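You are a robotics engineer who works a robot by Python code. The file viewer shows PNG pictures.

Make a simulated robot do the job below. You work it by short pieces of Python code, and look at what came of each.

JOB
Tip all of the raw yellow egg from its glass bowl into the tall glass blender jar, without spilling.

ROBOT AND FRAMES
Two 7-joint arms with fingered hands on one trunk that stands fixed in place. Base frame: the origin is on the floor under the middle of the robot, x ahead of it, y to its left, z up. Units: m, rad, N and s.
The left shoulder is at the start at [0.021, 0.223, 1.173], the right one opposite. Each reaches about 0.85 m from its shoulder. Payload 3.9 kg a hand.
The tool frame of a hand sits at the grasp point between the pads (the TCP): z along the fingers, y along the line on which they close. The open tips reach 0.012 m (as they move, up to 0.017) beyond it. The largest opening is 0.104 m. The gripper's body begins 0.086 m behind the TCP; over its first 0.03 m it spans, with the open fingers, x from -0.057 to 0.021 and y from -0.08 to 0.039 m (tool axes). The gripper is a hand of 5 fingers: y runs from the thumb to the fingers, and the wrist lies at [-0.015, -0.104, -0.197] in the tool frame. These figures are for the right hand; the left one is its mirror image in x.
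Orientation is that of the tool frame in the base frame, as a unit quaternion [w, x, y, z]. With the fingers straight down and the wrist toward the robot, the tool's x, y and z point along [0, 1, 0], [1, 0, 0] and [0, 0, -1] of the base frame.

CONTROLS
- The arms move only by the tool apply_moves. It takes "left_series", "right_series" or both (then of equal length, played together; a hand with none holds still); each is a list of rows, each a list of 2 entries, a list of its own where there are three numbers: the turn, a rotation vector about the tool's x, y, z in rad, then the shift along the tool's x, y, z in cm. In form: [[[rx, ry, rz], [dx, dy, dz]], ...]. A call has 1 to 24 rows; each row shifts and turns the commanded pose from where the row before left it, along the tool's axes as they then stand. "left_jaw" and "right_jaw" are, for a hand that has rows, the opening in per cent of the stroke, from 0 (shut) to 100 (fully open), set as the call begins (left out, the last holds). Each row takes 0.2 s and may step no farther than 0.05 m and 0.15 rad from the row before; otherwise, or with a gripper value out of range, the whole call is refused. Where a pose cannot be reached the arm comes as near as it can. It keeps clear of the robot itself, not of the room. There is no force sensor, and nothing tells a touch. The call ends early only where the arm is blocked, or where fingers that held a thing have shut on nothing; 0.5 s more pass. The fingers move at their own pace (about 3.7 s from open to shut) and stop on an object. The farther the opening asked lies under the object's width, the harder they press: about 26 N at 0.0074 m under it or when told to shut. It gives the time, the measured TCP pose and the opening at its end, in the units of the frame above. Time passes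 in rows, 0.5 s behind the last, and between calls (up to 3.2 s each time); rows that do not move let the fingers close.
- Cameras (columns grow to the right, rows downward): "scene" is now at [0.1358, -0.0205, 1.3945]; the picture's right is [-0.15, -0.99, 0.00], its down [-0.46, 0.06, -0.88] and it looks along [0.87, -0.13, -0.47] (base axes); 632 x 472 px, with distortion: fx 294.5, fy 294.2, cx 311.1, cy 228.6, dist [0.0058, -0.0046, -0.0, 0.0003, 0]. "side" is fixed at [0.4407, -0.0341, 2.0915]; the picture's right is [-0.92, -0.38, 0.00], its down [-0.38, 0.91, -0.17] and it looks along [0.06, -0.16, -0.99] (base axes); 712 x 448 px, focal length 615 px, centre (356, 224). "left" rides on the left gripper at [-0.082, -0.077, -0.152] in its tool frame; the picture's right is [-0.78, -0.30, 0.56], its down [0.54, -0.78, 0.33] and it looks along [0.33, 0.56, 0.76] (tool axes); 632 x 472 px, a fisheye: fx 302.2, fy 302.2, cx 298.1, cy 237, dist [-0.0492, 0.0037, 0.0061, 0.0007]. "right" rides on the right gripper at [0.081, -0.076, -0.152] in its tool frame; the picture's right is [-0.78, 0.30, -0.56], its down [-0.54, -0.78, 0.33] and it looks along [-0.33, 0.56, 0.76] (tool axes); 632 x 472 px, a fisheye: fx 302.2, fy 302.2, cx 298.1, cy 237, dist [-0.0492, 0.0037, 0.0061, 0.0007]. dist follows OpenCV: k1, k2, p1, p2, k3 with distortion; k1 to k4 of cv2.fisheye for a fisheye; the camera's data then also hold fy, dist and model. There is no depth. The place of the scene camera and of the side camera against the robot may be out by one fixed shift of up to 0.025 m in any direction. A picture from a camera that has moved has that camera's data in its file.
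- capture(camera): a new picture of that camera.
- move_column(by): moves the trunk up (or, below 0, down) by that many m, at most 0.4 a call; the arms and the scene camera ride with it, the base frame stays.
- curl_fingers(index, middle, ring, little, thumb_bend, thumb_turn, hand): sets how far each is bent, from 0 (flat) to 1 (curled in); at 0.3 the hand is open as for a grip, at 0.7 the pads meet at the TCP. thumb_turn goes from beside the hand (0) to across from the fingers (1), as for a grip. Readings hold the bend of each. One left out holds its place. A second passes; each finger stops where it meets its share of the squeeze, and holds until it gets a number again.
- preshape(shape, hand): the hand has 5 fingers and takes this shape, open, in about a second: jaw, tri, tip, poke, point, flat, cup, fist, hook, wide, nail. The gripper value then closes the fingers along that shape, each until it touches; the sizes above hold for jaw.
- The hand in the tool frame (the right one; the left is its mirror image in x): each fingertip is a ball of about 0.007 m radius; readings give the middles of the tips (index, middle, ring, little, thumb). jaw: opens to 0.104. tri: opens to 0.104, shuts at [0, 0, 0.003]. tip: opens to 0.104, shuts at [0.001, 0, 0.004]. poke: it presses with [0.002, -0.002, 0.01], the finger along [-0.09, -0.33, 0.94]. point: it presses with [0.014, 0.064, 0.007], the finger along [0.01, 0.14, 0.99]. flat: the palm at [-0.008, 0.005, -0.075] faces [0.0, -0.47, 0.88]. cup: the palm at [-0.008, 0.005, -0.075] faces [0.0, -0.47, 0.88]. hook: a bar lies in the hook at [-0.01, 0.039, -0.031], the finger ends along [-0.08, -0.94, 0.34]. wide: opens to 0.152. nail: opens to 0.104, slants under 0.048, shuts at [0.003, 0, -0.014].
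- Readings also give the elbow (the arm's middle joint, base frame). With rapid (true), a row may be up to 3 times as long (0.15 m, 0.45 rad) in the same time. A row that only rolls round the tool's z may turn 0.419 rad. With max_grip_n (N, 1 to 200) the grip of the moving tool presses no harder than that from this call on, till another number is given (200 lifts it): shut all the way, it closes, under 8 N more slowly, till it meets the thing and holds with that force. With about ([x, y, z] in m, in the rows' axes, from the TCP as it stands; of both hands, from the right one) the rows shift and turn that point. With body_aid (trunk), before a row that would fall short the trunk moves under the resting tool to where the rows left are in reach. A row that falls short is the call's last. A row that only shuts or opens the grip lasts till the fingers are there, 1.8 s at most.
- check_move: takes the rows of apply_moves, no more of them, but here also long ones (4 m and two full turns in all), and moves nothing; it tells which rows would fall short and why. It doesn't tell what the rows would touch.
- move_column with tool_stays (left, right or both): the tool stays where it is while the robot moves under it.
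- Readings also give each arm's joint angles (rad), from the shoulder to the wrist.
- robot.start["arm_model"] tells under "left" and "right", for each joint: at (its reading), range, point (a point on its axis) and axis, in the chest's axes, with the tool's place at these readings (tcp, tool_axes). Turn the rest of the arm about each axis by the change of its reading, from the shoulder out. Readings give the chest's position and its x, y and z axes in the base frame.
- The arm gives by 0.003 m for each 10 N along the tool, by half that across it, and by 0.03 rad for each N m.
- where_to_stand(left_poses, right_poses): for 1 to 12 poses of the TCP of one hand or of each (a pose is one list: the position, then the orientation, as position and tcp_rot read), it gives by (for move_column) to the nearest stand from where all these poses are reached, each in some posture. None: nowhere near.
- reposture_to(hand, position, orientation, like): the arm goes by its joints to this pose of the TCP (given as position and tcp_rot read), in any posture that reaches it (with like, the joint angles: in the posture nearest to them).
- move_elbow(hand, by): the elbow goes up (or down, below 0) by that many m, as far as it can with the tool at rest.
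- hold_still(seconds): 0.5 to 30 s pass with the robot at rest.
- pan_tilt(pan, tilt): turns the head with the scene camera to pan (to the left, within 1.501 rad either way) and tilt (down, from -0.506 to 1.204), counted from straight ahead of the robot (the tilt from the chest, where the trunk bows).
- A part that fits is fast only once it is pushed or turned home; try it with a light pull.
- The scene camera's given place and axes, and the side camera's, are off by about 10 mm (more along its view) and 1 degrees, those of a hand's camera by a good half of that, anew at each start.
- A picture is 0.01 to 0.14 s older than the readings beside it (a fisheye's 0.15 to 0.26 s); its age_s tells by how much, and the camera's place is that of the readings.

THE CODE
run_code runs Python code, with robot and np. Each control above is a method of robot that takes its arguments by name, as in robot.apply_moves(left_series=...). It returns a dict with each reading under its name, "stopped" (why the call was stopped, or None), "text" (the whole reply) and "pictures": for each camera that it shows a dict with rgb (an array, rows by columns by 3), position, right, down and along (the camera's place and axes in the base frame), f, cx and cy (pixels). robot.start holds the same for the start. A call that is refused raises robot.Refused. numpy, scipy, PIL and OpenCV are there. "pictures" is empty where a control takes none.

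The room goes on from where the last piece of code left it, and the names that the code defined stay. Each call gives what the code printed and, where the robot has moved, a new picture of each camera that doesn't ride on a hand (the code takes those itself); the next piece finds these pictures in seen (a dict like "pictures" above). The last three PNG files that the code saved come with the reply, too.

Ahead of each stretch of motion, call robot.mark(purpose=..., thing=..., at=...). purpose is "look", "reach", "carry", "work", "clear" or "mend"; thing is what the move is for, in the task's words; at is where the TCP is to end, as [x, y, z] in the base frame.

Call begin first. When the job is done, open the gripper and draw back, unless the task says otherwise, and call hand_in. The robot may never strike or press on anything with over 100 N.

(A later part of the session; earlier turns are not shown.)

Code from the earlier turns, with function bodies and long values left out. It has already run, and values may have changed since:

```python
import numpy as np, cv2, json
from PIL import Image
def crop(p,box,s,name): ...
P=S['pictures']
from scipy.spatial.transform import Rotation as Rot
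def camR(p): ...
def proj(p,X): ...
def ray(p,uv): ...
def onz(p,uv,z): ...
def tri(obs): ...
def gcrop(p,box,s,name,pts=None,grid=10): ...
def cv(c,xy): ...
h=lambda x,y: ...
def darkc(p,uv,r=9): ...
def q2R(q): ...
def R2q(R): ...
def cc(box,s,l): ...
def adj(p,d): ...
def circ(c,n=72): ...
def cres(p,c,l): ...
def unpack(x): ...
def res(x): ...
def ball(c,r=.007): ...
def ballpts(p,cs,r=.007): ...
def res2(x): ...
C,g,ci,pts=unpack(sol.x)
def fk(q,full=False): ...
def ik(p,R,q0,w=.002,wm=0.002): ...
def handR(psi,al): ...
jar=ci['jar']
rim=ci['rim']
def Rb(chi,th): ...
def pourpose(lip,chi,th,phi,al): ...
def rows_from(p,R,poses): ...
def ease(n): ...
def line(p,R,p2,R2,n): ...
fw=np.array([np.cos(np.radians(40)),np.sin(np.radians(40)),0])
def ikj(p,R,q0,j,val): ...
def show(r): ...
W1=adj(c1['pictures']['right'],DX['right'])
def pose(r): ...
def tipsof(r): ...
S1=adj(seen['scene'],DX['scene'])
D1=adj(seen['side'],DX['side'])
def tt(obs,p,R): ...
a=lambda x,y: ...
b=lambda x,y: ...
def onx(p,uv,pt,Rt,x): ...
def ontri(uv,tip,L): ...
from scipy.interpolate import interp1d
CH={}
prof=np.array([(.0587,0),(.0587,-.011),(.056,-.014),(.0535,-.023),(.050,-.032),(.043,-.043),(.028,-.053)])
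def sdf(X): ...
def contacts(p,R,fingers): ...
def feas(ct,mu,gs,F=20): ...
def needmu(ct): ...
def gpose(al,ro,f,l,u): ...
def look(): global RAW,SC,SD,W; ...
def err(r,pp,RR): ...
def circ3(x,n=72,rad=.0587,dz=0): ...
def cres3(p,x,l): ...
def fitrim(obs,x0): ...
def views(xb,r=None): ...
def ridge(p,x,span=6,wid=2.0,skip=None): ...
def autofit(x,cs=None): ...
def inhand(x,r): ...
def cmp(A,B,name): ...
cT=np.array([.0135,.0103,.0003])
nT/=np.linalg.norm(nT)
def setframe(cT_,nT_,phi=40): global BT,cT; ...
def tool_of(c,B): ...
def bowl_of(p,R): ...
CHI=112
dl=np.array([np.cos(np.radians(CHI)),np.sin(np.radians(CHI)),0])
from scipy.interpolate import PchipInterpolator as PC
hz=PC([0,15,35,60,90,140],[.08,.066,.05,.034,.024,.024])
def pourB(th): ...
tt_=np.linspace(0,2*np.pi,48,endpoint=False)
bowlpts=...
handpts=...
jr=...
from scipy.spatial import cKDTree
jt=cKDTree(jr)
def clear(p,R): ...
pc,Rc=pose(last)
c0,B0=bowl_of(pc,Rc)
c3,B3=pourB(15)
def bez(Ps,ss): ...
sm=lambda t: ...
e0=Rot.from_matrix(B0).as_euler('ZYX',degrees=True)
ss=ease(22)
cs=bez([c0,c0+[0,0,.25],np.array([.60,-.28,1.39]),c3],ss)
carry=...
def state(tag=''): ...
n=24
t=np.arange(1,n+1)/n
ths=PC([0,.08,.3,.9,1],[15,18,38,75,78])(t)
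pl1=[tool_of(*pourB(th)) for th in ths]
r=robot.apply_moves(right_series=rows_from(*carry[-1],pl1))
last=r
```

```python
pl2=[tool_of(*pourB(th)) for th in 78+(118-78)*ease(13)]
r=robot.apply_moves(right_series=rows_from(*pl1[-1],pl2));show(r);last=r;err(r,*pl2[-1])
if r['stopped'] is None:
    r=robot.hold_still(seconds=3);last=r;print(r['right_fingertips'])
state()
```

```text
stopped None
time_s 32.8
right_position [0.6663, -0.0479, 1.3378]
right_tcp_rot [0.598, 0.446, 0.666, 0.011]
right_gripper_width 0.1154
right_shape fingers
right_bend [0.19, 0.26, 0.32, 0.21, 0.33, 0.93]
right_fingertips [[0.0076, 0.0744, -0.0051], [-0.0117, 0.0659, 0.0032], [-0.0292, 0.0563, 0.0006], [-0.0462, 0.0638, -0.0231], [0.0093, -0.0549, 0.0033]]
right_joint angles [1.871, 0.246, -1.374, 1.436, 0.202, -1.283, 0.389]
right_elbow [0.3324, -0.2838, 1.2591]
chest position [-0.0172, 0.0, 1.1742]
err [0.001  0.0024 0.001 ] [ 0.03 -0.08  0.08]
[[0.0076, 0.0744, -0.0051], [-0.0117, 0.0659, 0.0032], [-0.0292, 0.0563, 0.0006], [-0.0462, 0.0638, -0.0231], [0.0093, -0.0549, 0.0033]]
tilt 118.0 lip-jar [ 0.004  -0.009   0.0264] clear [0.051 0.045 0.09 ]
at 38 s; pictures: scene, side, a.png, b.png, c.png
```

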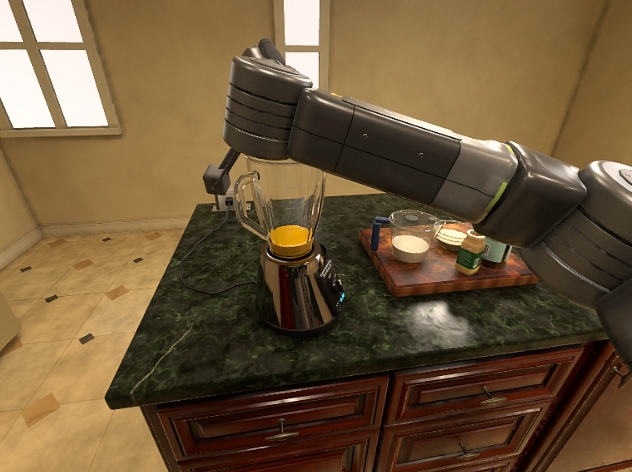

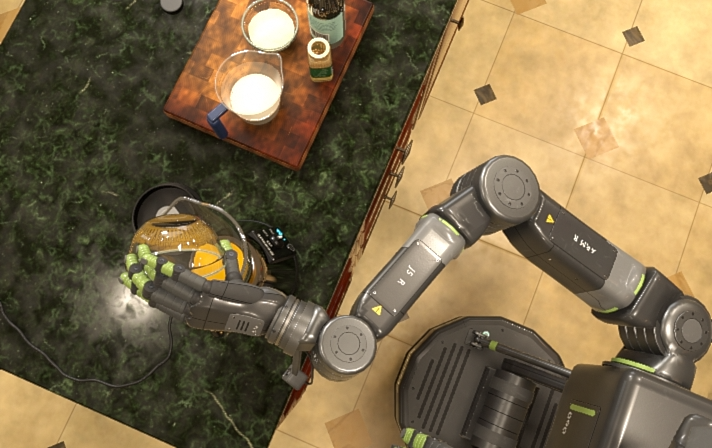

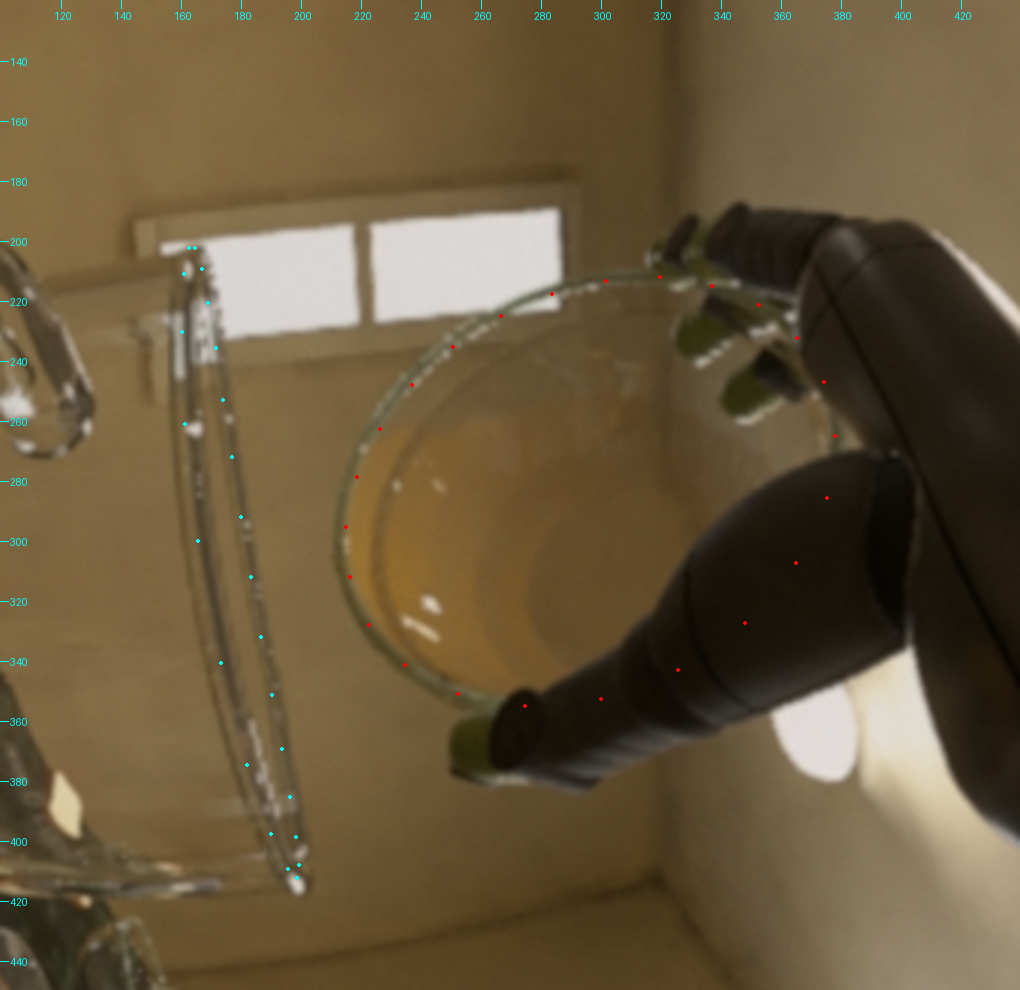

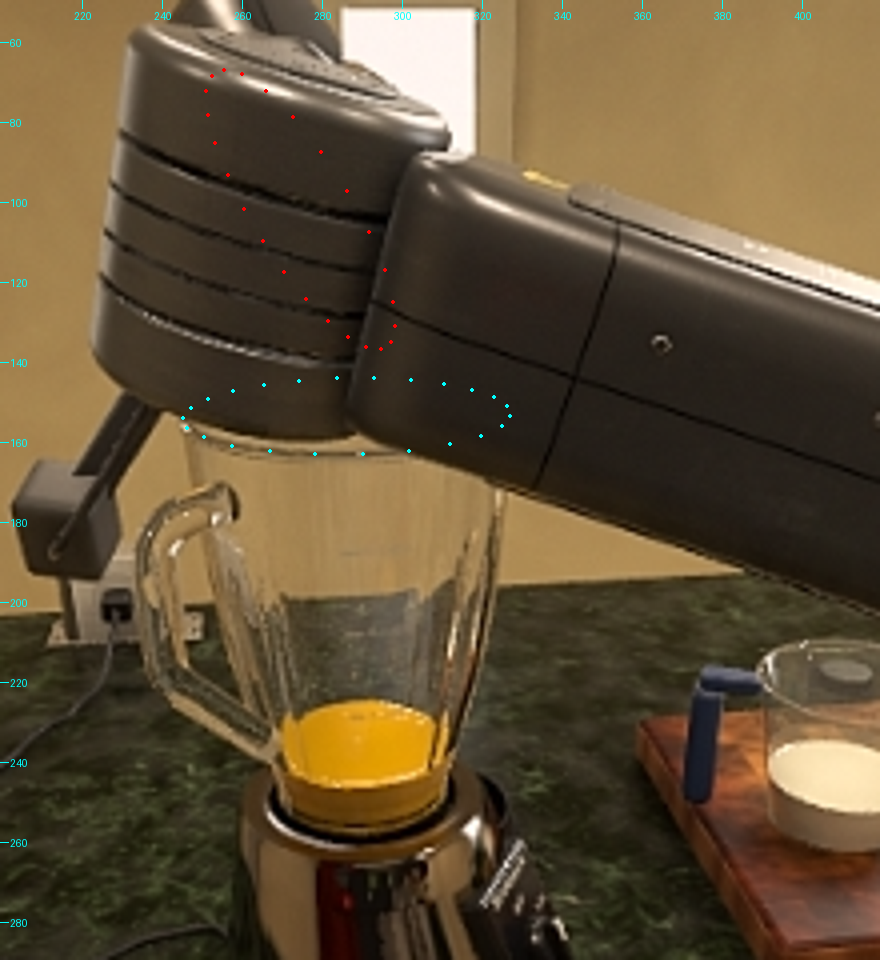

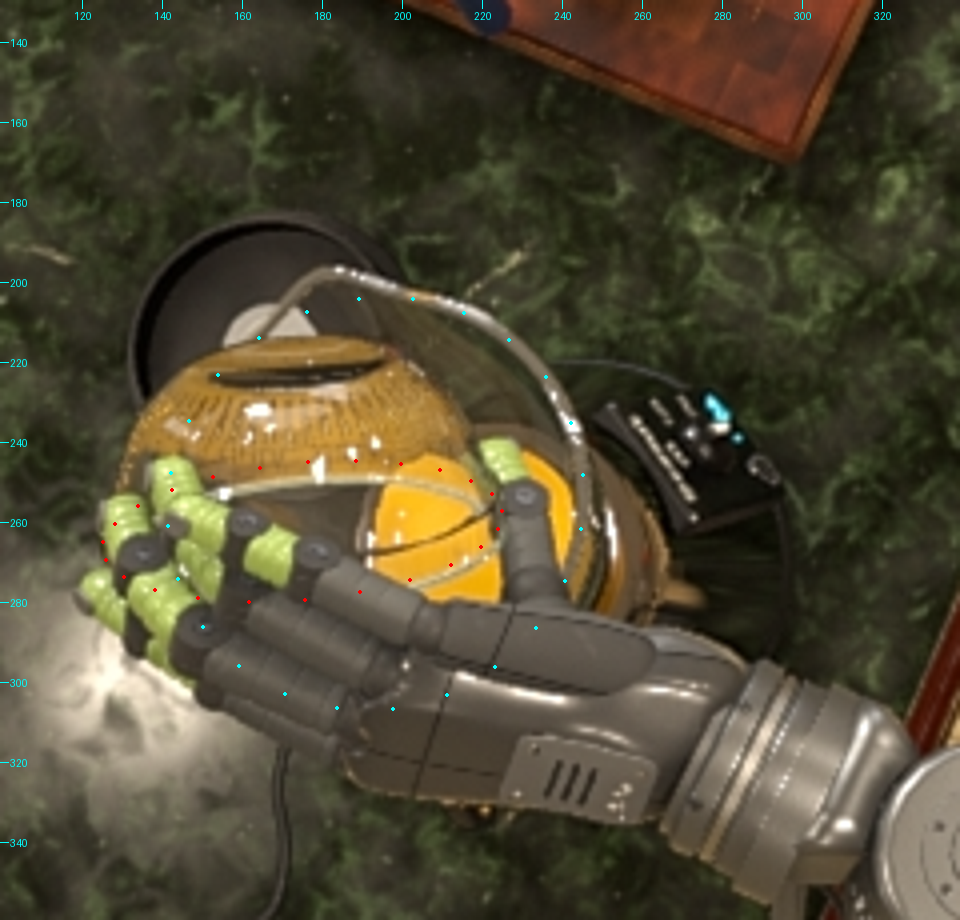

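```python
Wp,SDp,SCp=W,SD,SC
r=robot.hold_still(seconds=5);last=r;print(r['right_fingertips'],r['stopped']);look()
def mean(p,b): return np.asarray(p['rgb'])[b[1]:b[3],b[0]:b[2]].reshape(-1,3).mean(0).round(1)
for nm,A,B,b in [('side film',SDp,SD,(180,228,200,238)),('wrist film',Wp,W,(232,295,250,315)),('wrist wall',Wp,W,(190,270,205,290))]: print(nm,mean(A,b),mean(B,b))
def pair(A,B,b,s,name):
    im=np.hstack([np.asarray(p['rgb'])[b[1]:b[3],b[0]:b[2]] for p in (A,B)]).astype(np.uint8);Image.fromarray(im).resize((im.shape[1]*s,im.shape[0]*s),Image.BICUBIC).save(name)
pair(Wp,W,(150,190,400,400),3,'a.png');pair(SDp,SD,(115,195,255,310),5,'b.png');pair(SCp,SC,(250,160,330,270),8,'c.png')
```

```text
[[0.0076, 0.0744, -0.0051], [-0.0117, 0.0659, 0.0032], [-0.0292, 0.0563, 0.0006], [-0.0462, 0.0638, -0.0231], [0.0093, -0.0549, 0.0033]] None
side film [185.1 141.7  69.8] [152.5 118.9  72. ]
wrist film [134.8 101.7  48.9] [140.2 107.7  56.5]
wrist wall [126.2 103.4  64.8] [135.4 111.   70.2]
at 43 s; pictures: scene, side, a.png, b.png, c.png
```

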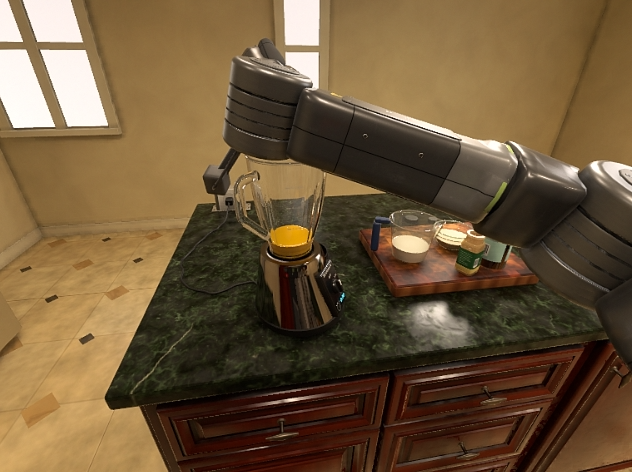

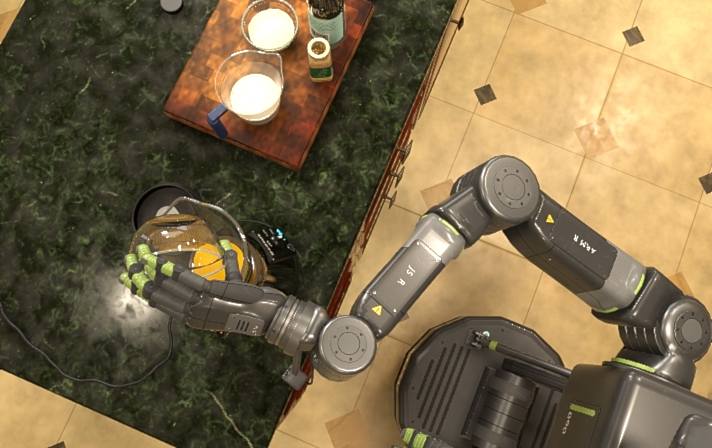

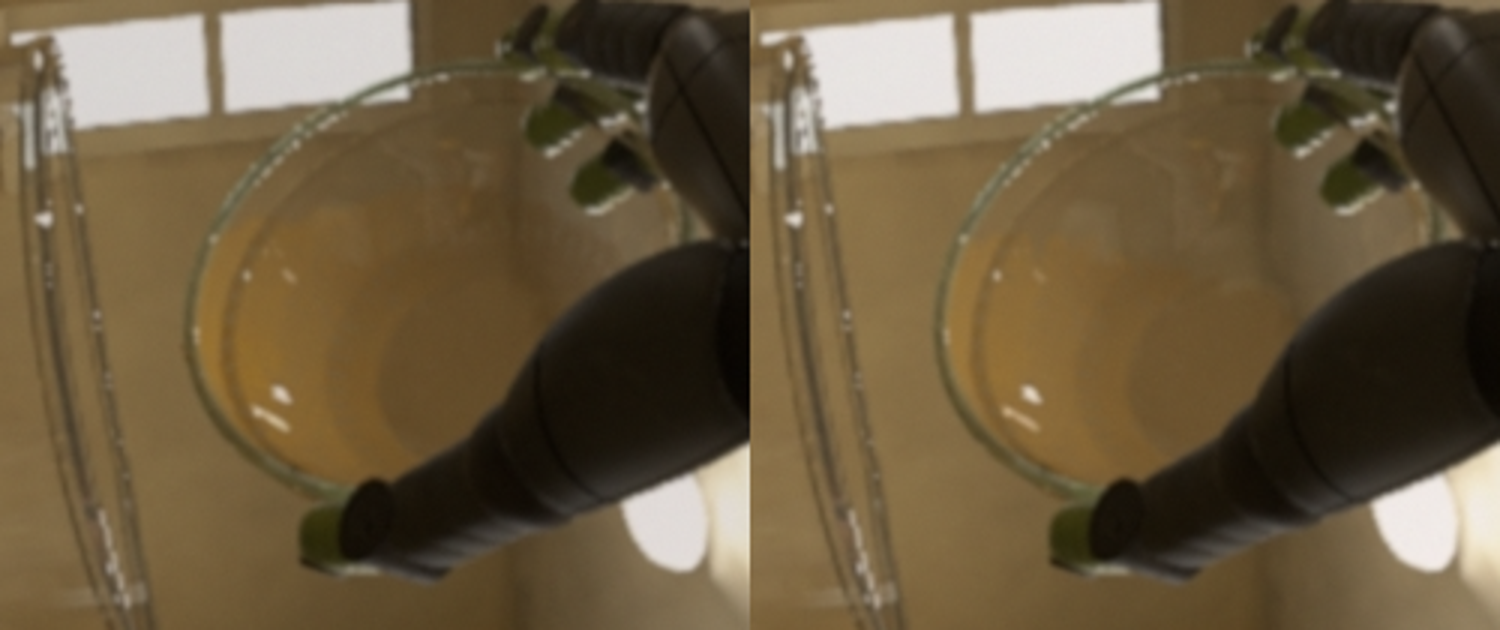

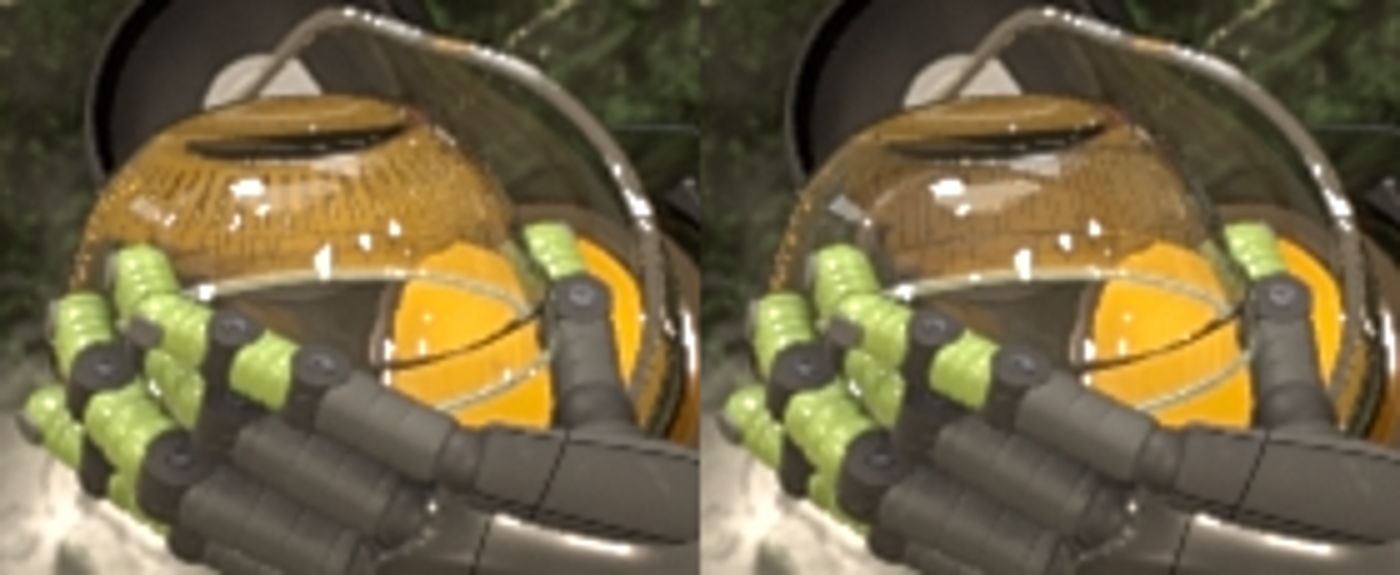

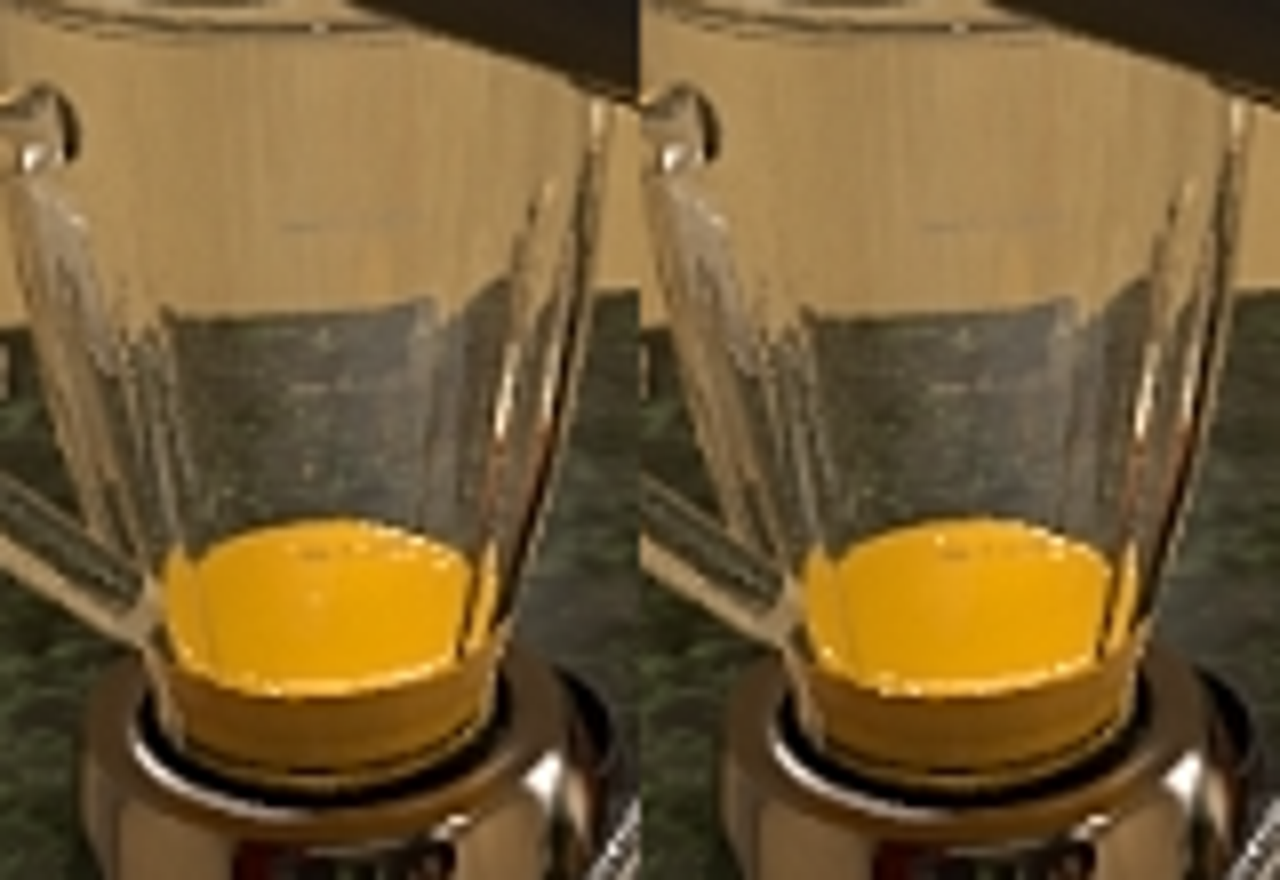

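```python
Wp,SDp,SCp=W,SD,SC
r=robot.hold_still(seconds=7);last=r;print(r['right_fingertips'],r['stopped']);look()
pair(Wp,W,(150,190,400,400),3,'a.png');pair(SDp,SD,(115,195,255,310),5,'b.png')
```

```text
[[0.0076, 0.0744, -0.0051], [-0.0117, 0.0659, 0.0032], [-0.0292, 0.0563, 0.0006], [-0.0462, 0.0638, -0.0231], [0.0093, -0.0549, 0.0033]] None
at 50 s; pictures: scene, side, a.png, b.png
```

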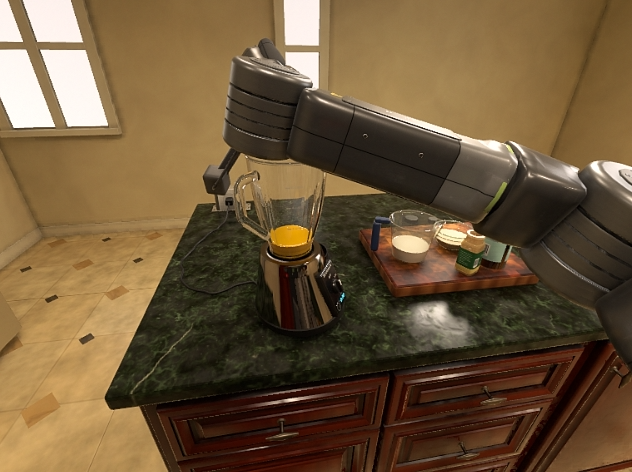

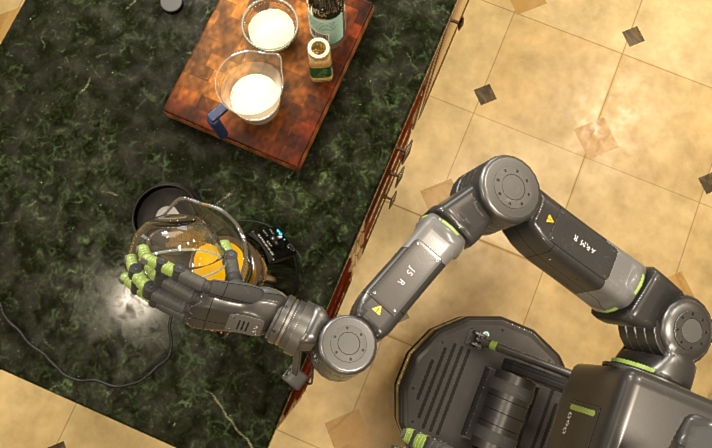

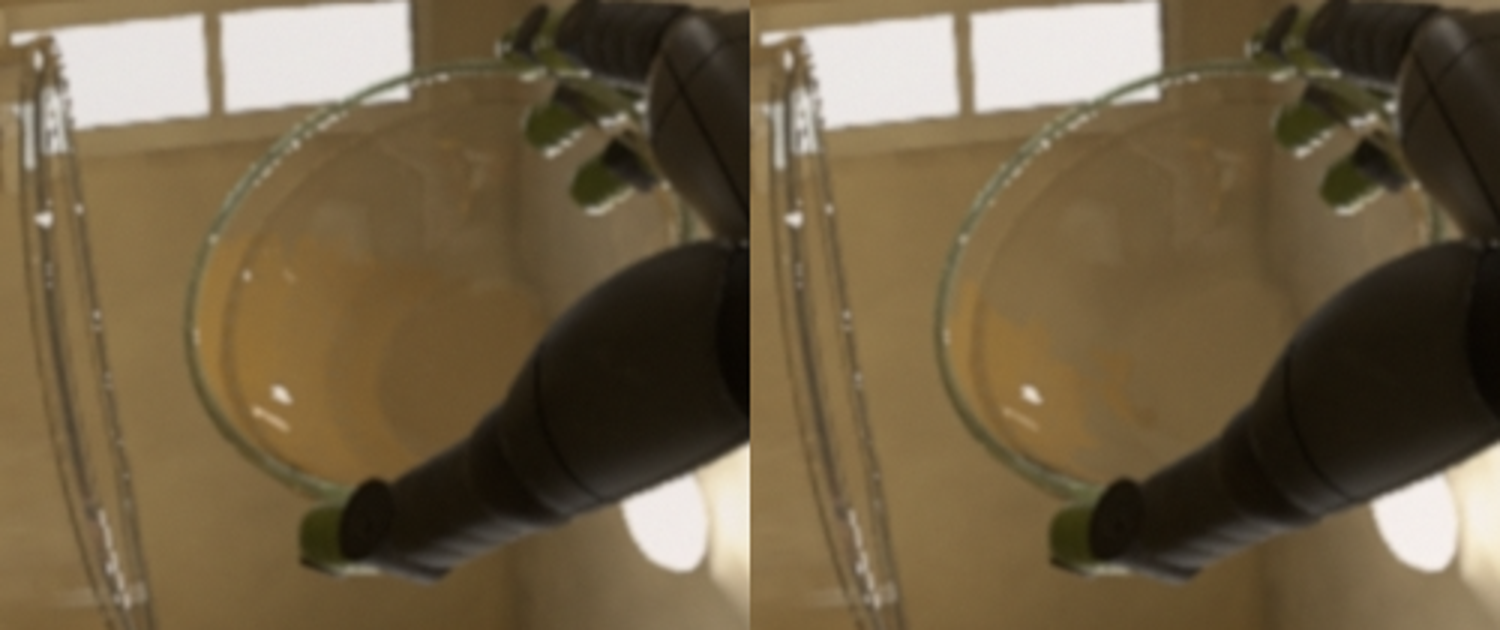

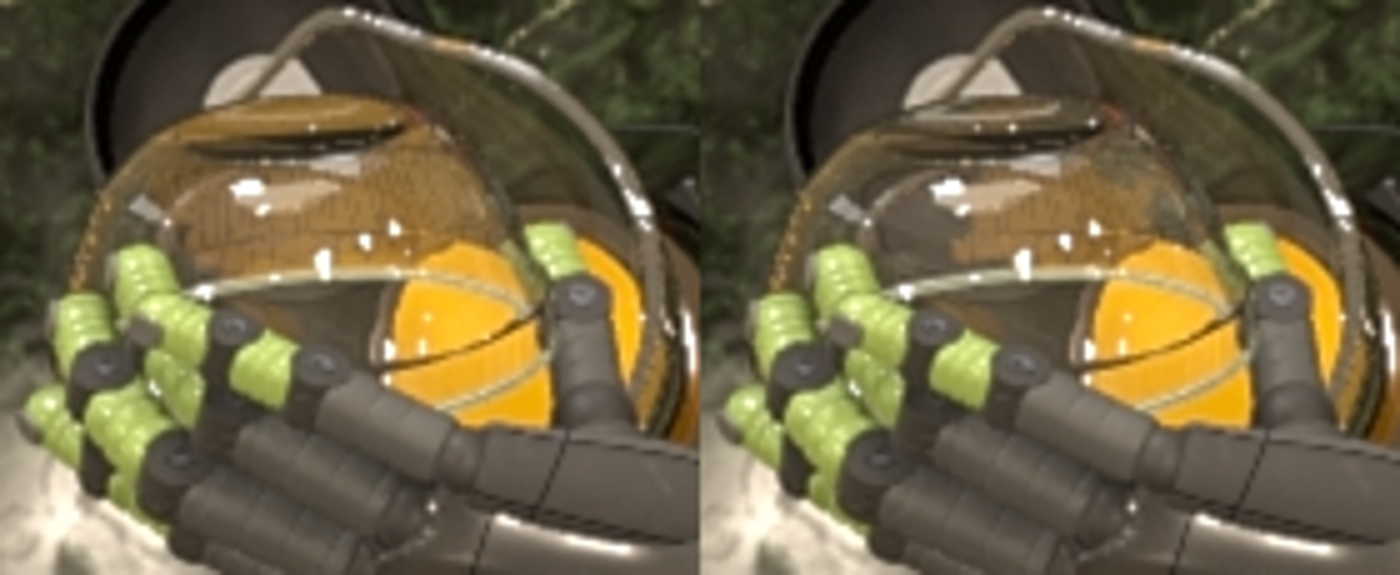

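```python
back1=[tool_of(*pourB(th)) for th in 118+(15-118)*ease(19)]
cE=np.array([rim[0],rim[1],rim[2]+.015]);c3,_=pourB(15)
ss=ease(21);cs=bez([c3,np.array([.60,-.285,1.39]),cE+[0,0,.25],cE],ss)
back2=[tool_of(c,Rb(CHI+(80-CHI)*sm(s),15*np.clip(1-s/.35,0,1)**2)) for c,s in zip(cs,ss)]
ra=rows_from(*pl2[-1],back1);rb=rows_from(*back1[-1],back2)
print([ (max(np.linalg.norm(x[0]) for x in q),max(np.linalg.norm(x[1]) for x in q)) for q in (ra,rb)],np.min([clear(*x) for x in back1+back2],0))
ck=robot.check_move(right_series=rows_from(*pl2[-1],back1[::2]+back2[::2]))['text'];print(ck)
if ck.startswith('every row'):
    robot.mark(purpose='work',thing='glass bowl, tipped back upright over the blender jar',at=back1[-1][0].round(3).tolist())
    r=robot.apply_moves(right_series=ra);last=r;err(r,*back1[-1]);print(r['stopped'],r['right_fingertips'])
    if r['stopped'] is None and abs(r['right_gripper_width']-.1154)<.003:
        robot.mark(purpose='carry',thing='empty glass bowl',at=(back2[-1][0]-[0,0,.015]).round(3).tolist())
        r=robot.apply_moves(right_series=rb);last=r;show(r);err(r,*back2[-1])
p,R=pose(last);c,B=bowl_of(p,R);xl=np.r_[c,-B[1,2],B[0,2]]
views(xl);xa,e,n=autofit(xl);print(xl,xa,e,n,inhand(xa,last))
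```

```text
[(np.float64(0.14179178001003057), np.float64(0.7843735980077441)), (np.float64(0.0596930917611036), np.float64(3.6163020588370025))] [0.0219 0.0373 0.0907]
every row is in reach
right fingertips at the last pose, as now bent (base frame): [[0.604, -0.345, 0.99], [0.596, -0.341, 0.968], [0.581, -0.342, 0.955], [0.563, -0.366, 0.955], [0.526, -0.241, 0.981]]
err [-0.0001  0.0029 -0.0002] [ 0.08 -0.18  0.11]
None [[0.0076, 0.0744, -0.0051], [-0.0117, 0.0659, 0.0032], [-0.0299, 0.0558, 0.0009], [-0.0462, 0.0638, -0.0231], [0.0093, -0.0549, 0.0033]]
stopped None
time_s 60.4
right_position [0.5564, -0.2904, 0.9779]
right_tcp_rot [-0.144, 0.826, 0.313, 0.447]
right_gripper_width 0.1153
right_shape fingers
right_bend [0.19, 0.25, 0.32, 0.21, 0.33, 0.93]
right_fingertips [[0.0076, 0.0744, -0.0051], [-0.0119, 0.0674, 0.0035], [-0.0299, 0.0558, 0.0009], [-0.0462, 0.0638, -0.0231], [0.0093, -0.0549, 0.0033]]
right_joint angles [0.387, 0.873, -0.346, 2.054, 0.281, -1.03, 1.906]
right_elbow [0.1165, -0.4708, 0.9744]
chest position [-0.0185, -0.002, 1.1743]
err [ 0.     -0.0001  0.0015] [-0.01  0.11  0.23]
[ 0.5687 -0.2929  0.9893 -0.0002  0.002 ] [ 0.5674 -0.2914  0.9894  0.0078  0.003 ] 0.342527830175905 [45, 32, 51] (array([0.0136, 0.0084, 0.0002]), array([ 0.8261,  0.0498, -0.5613]))
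at 61 s; pictures: scene, side, a.png, b.png, c.png
```

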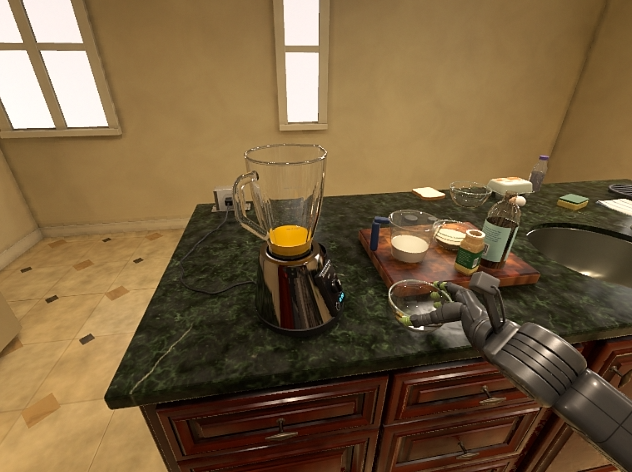

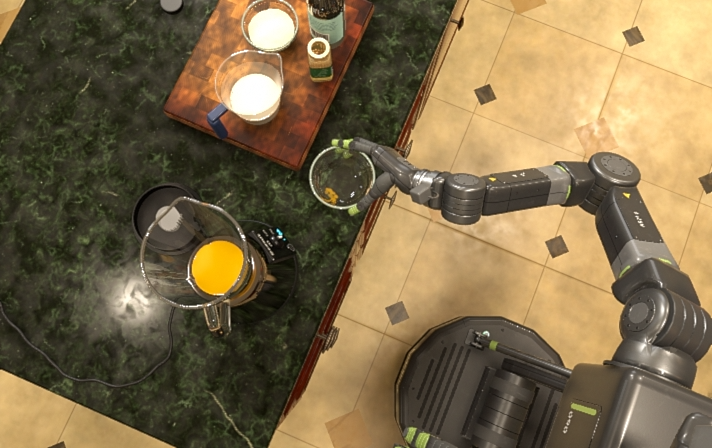

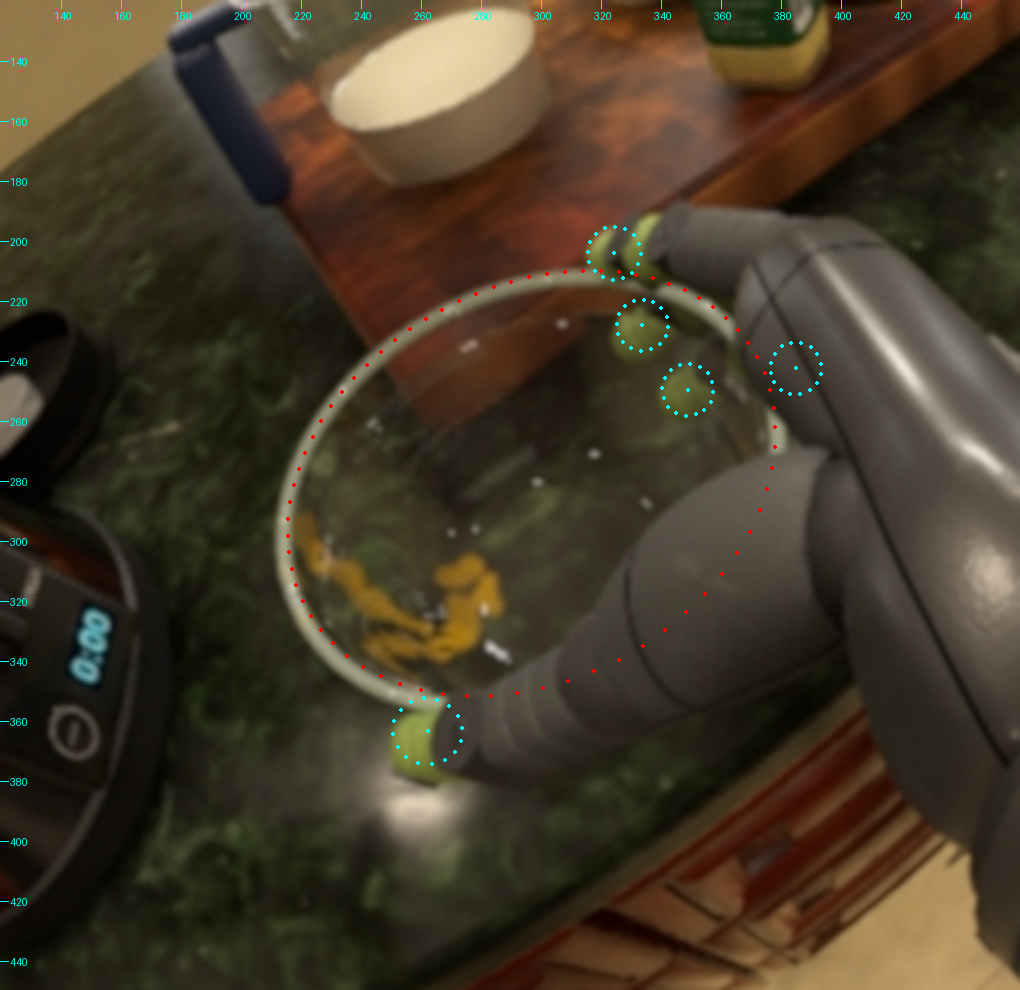

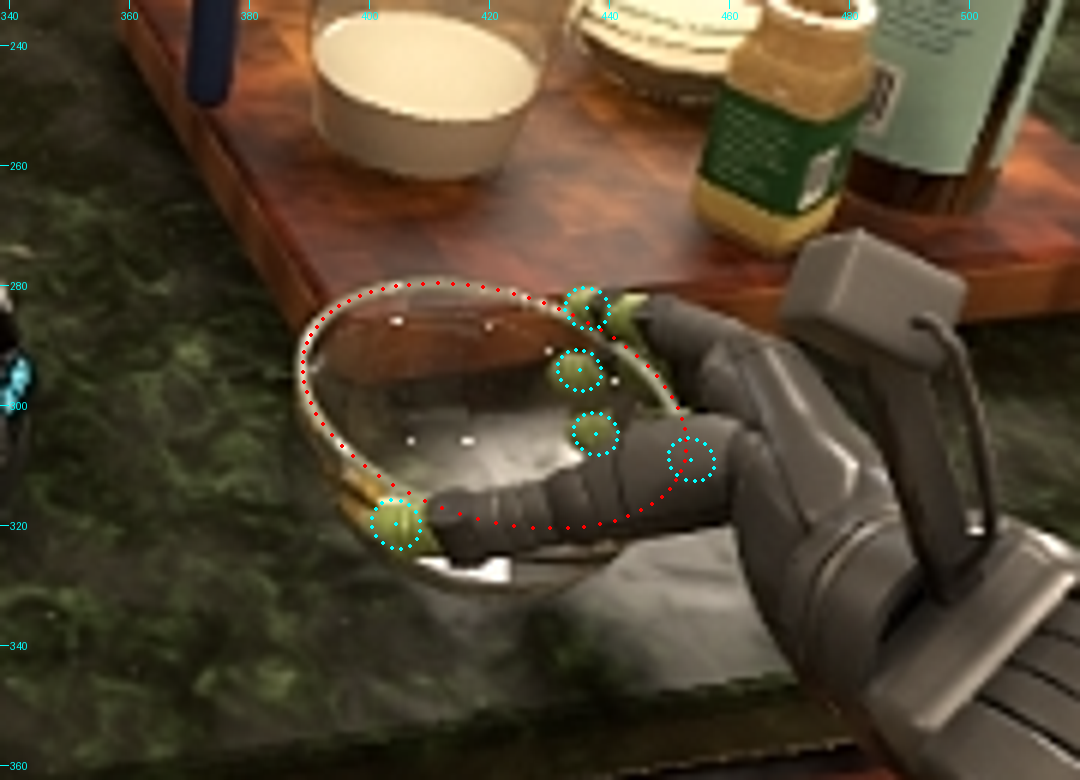

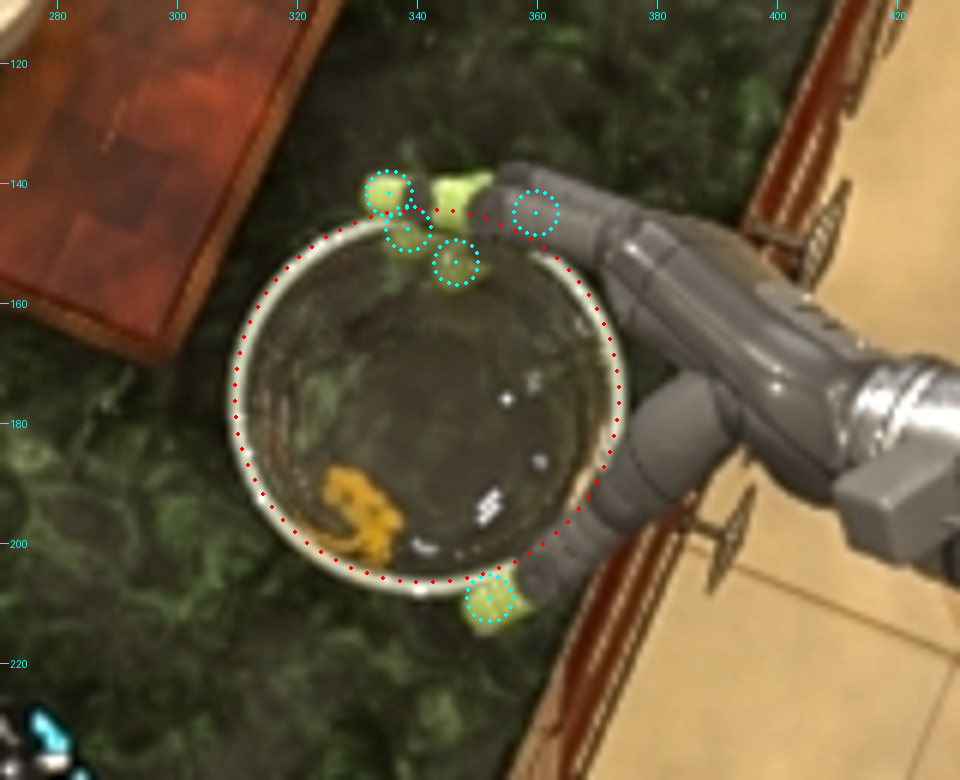

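```python
p,R=pose(last);pd=p+[.0008,-.001,-.0185]
robot.mark(purpose='carry',thing='empty glass bowl',at=pd.round(3).tolist())
r=robot.apply_moves(right_series=rows_from(p,R,line(p,R,pd,R,5)));last=r;show(r);err(r,pd,R)
xl=xa.copy();xl[2]=.972
views(xl);xa,e,n=autofit(xl);print(xa,e,n,inhand(xa,last))
print('start, same method',autofit(np.r_[rim[:3],0,0],((W1,3.2,1),(S1,2,.6),(D1,2.5,.7))))
```

```text
stopped None
time_s 62.1
right_position [0.556, -0.2908, 0.9593]
right_tcp_rot [-0.142, 0.826, 0.313, 0.448]
right_gripper_width 0.1153
right_shape fingers
right_bend [0.19, 0.25, 0.32, 0.21, 0.33, 0.93]
right_fingertips [[0.0076, 0.0744, -0.0051], [-0.0119, 0.0674, 0.0035], [-0.0299, 0.0558, 0.0009], [-0.0462, 0.0638, -0.0231], [0.0093, -0.0549, 0.0033]]
right_joint angles [0.347, 0.857, -0.344, 2.033, 0.243, -0.986, 1.911]
right_elbow [0.1071, -0.4643, 0.9686]
chest position [-0.0187, -0.0019, 1.1743]
err [-0.0012  0.0006 -0.0001] [-0.15 -0.17 -0.12]
[ 0.5674 -0.2921  0.9726  0.0107 -0.0037] 0.31122841662330747 [45, 42, 51] (array([ 0.0151,  0.0089, -0.0007]), array([ 0.8223,  0.0516, -0.5666]))
start, same method (array([ 0.5689, -0.2928,  0.9734,  0.0041,  0.0081]), np.float64(0.31209110833875636), [65, 41, 60])
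at 63 s; pictures: scene, side, a.png, b.png, c.png
```

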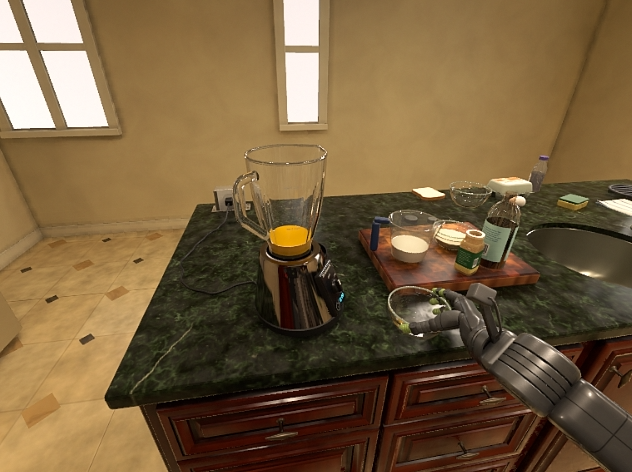

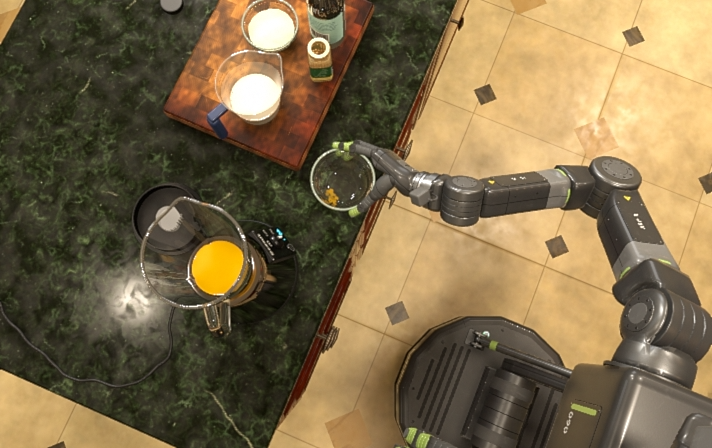

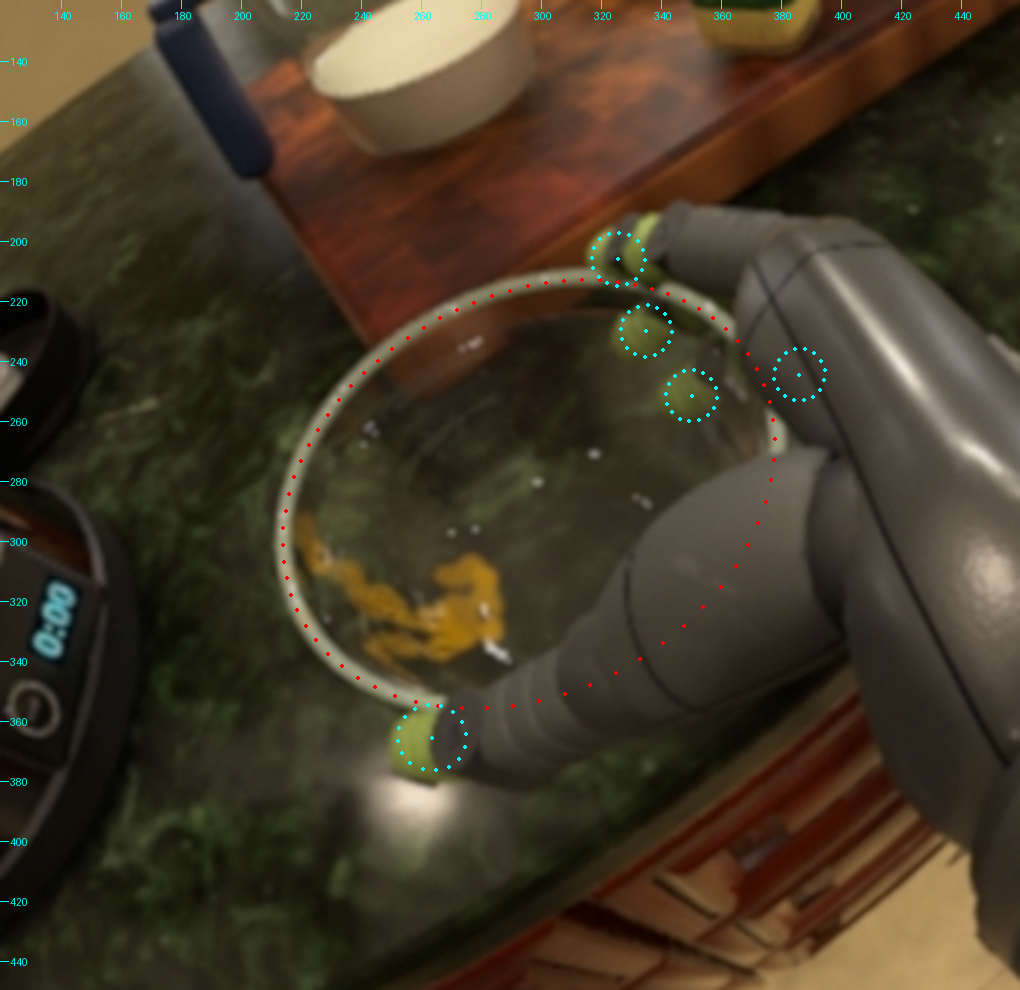

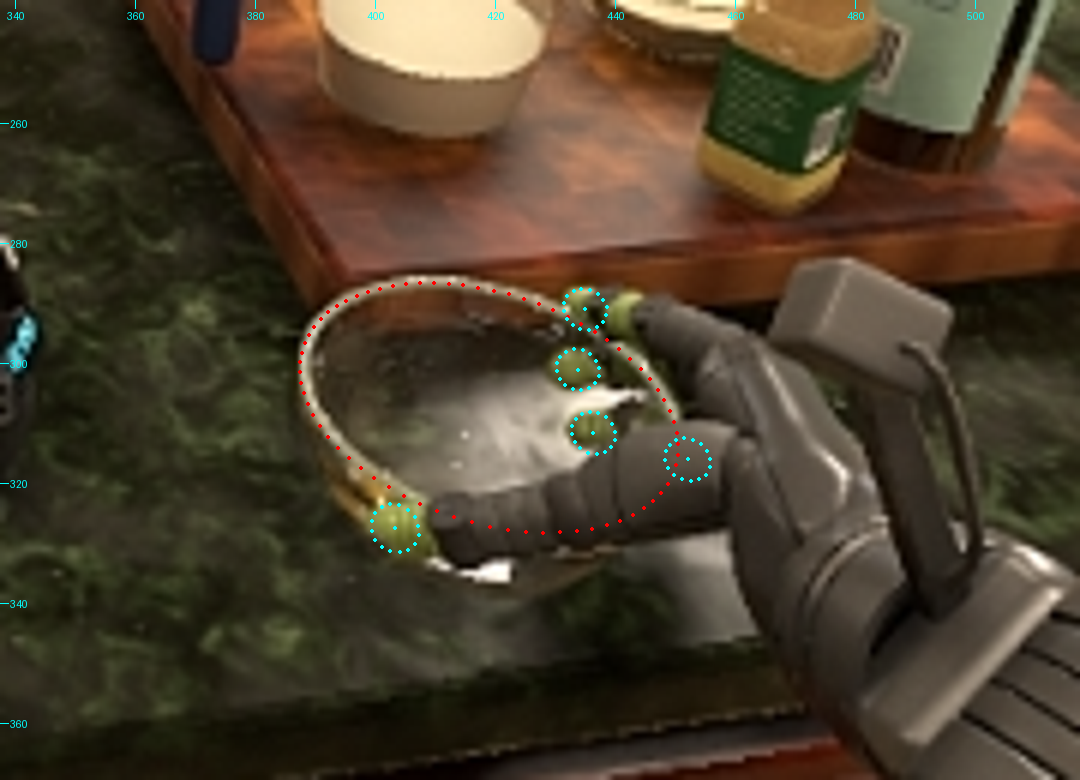

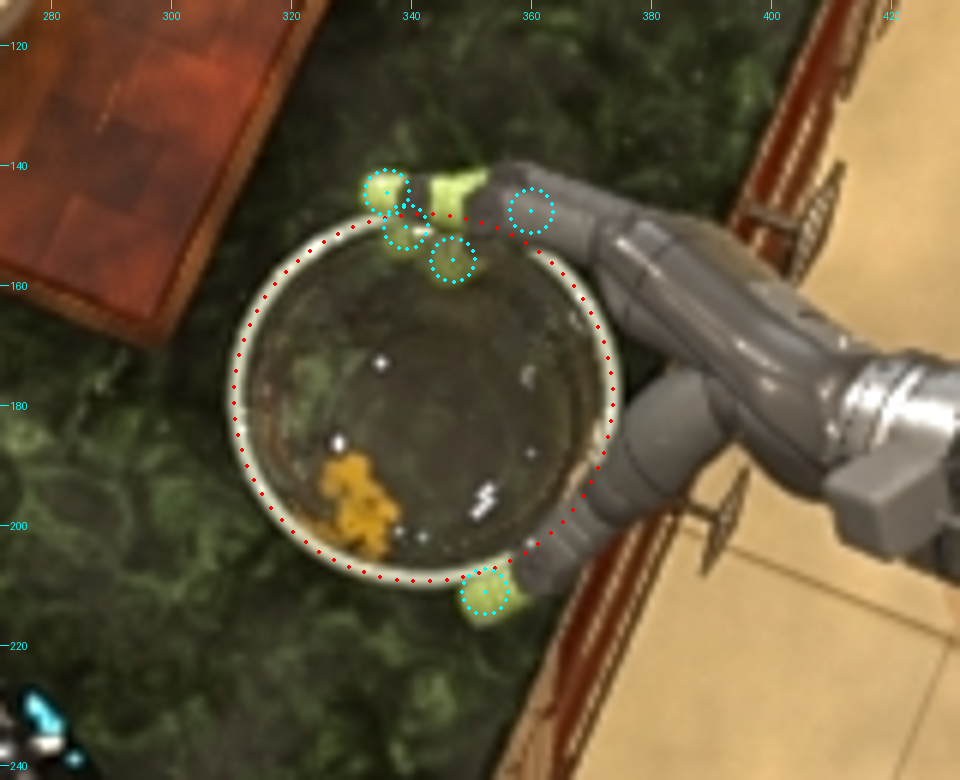

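```python
p,R=pose(last);pe=p-.13*fw+[0,0,.125]
robot.mark(purpose='clear',thing='empty glass bowl',at=pe.round(3).tolist())
r=robot.curl_fingers(index=.05,middle=.09,ring=.13,little=.13,thumb_bend=.17,hand='right');last=r;show(r)
ft=np.array(r['right_fingertips'])
if r['stopped'] is None and ft[1,1]>.08 and ft[4,1]<-.06:
    p,R=pose(last)
    r=robot.apply_moves(right_series=rows_from(p,R,line(p,R,pe,R,10)));last=r;show(r)
look();print(autofit(xa,((W,3.2,1),(SC,2,.6),(SD,2.5,.7))))
gcrop(W,(0,0,632,472),2,'a.png',grid=0)
pair(P['scene'],SC,(210,120,550,380),2,'b.png');pair(P['side'],SD,(110,0,400,350),3,'c.png')
```

```text
stopped None
time_s 64.0
right_position [0.556, -0.2914, 0.9582]
right_tcp_rot [-0.142, 0.826, 0.313, 0.448]
right_gripper_width 0.1465
right_shape fingers
right_bend [0.04, 0.09, 0.13, 0.2, 0.26, 0.97]
right_fingertips [[0.0105, 0.0911, -0.0175], [-0.0107, 0.0945, -0.0082], [-0.0308, 0.083, -0.0095], [-0.0467, 0.0641, -0.0233], [0.001, -0.0705, -0.0017]]
right_joint angles [0.346, 0.855, -0.346, 2.03, 0.243, -0.983, 1.911]
right_elbow [0.1073, -0.4682, 0.9656]
chest position [-0.0187, -0.0019, 1.1743]
stopped None
time_s 67.0
right_position [0.4573, -0.3729, 1.0846]
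right_tcp_rot [-0.142, 0.826, 0.313, 0.448]
right_gripper_width 0.1471
right_shape fingers
right_bend [0.05, 0.09, 0.13, 0.18, 0.27, 0.98]
right_fingertips [[0.0105, 0.0911, -0.0175], [-0.0107, 0.0945, -0.0082], [-0.0308, 0.083, -0.0095], [-0.0463, 0.0646, -0.0244], [0.001, -0.0705, -0.0017]]
right_joint angles [-0.246, 1.222, 0.515, 2.306, 0.771, -1.012, 1.847]
right_elbow [0.008, -0.5349, 1.0697]
chest position [-0.0198, -0.0017, 1.1737]
(array([ 0.5679, -0.2926,  0.9712,  0.0015, -0.0005]), np.float64(0.3190126167350081), [71, 44, 71])
at 67 s; pictures: scene, side, a.png, b.png, c.png
```

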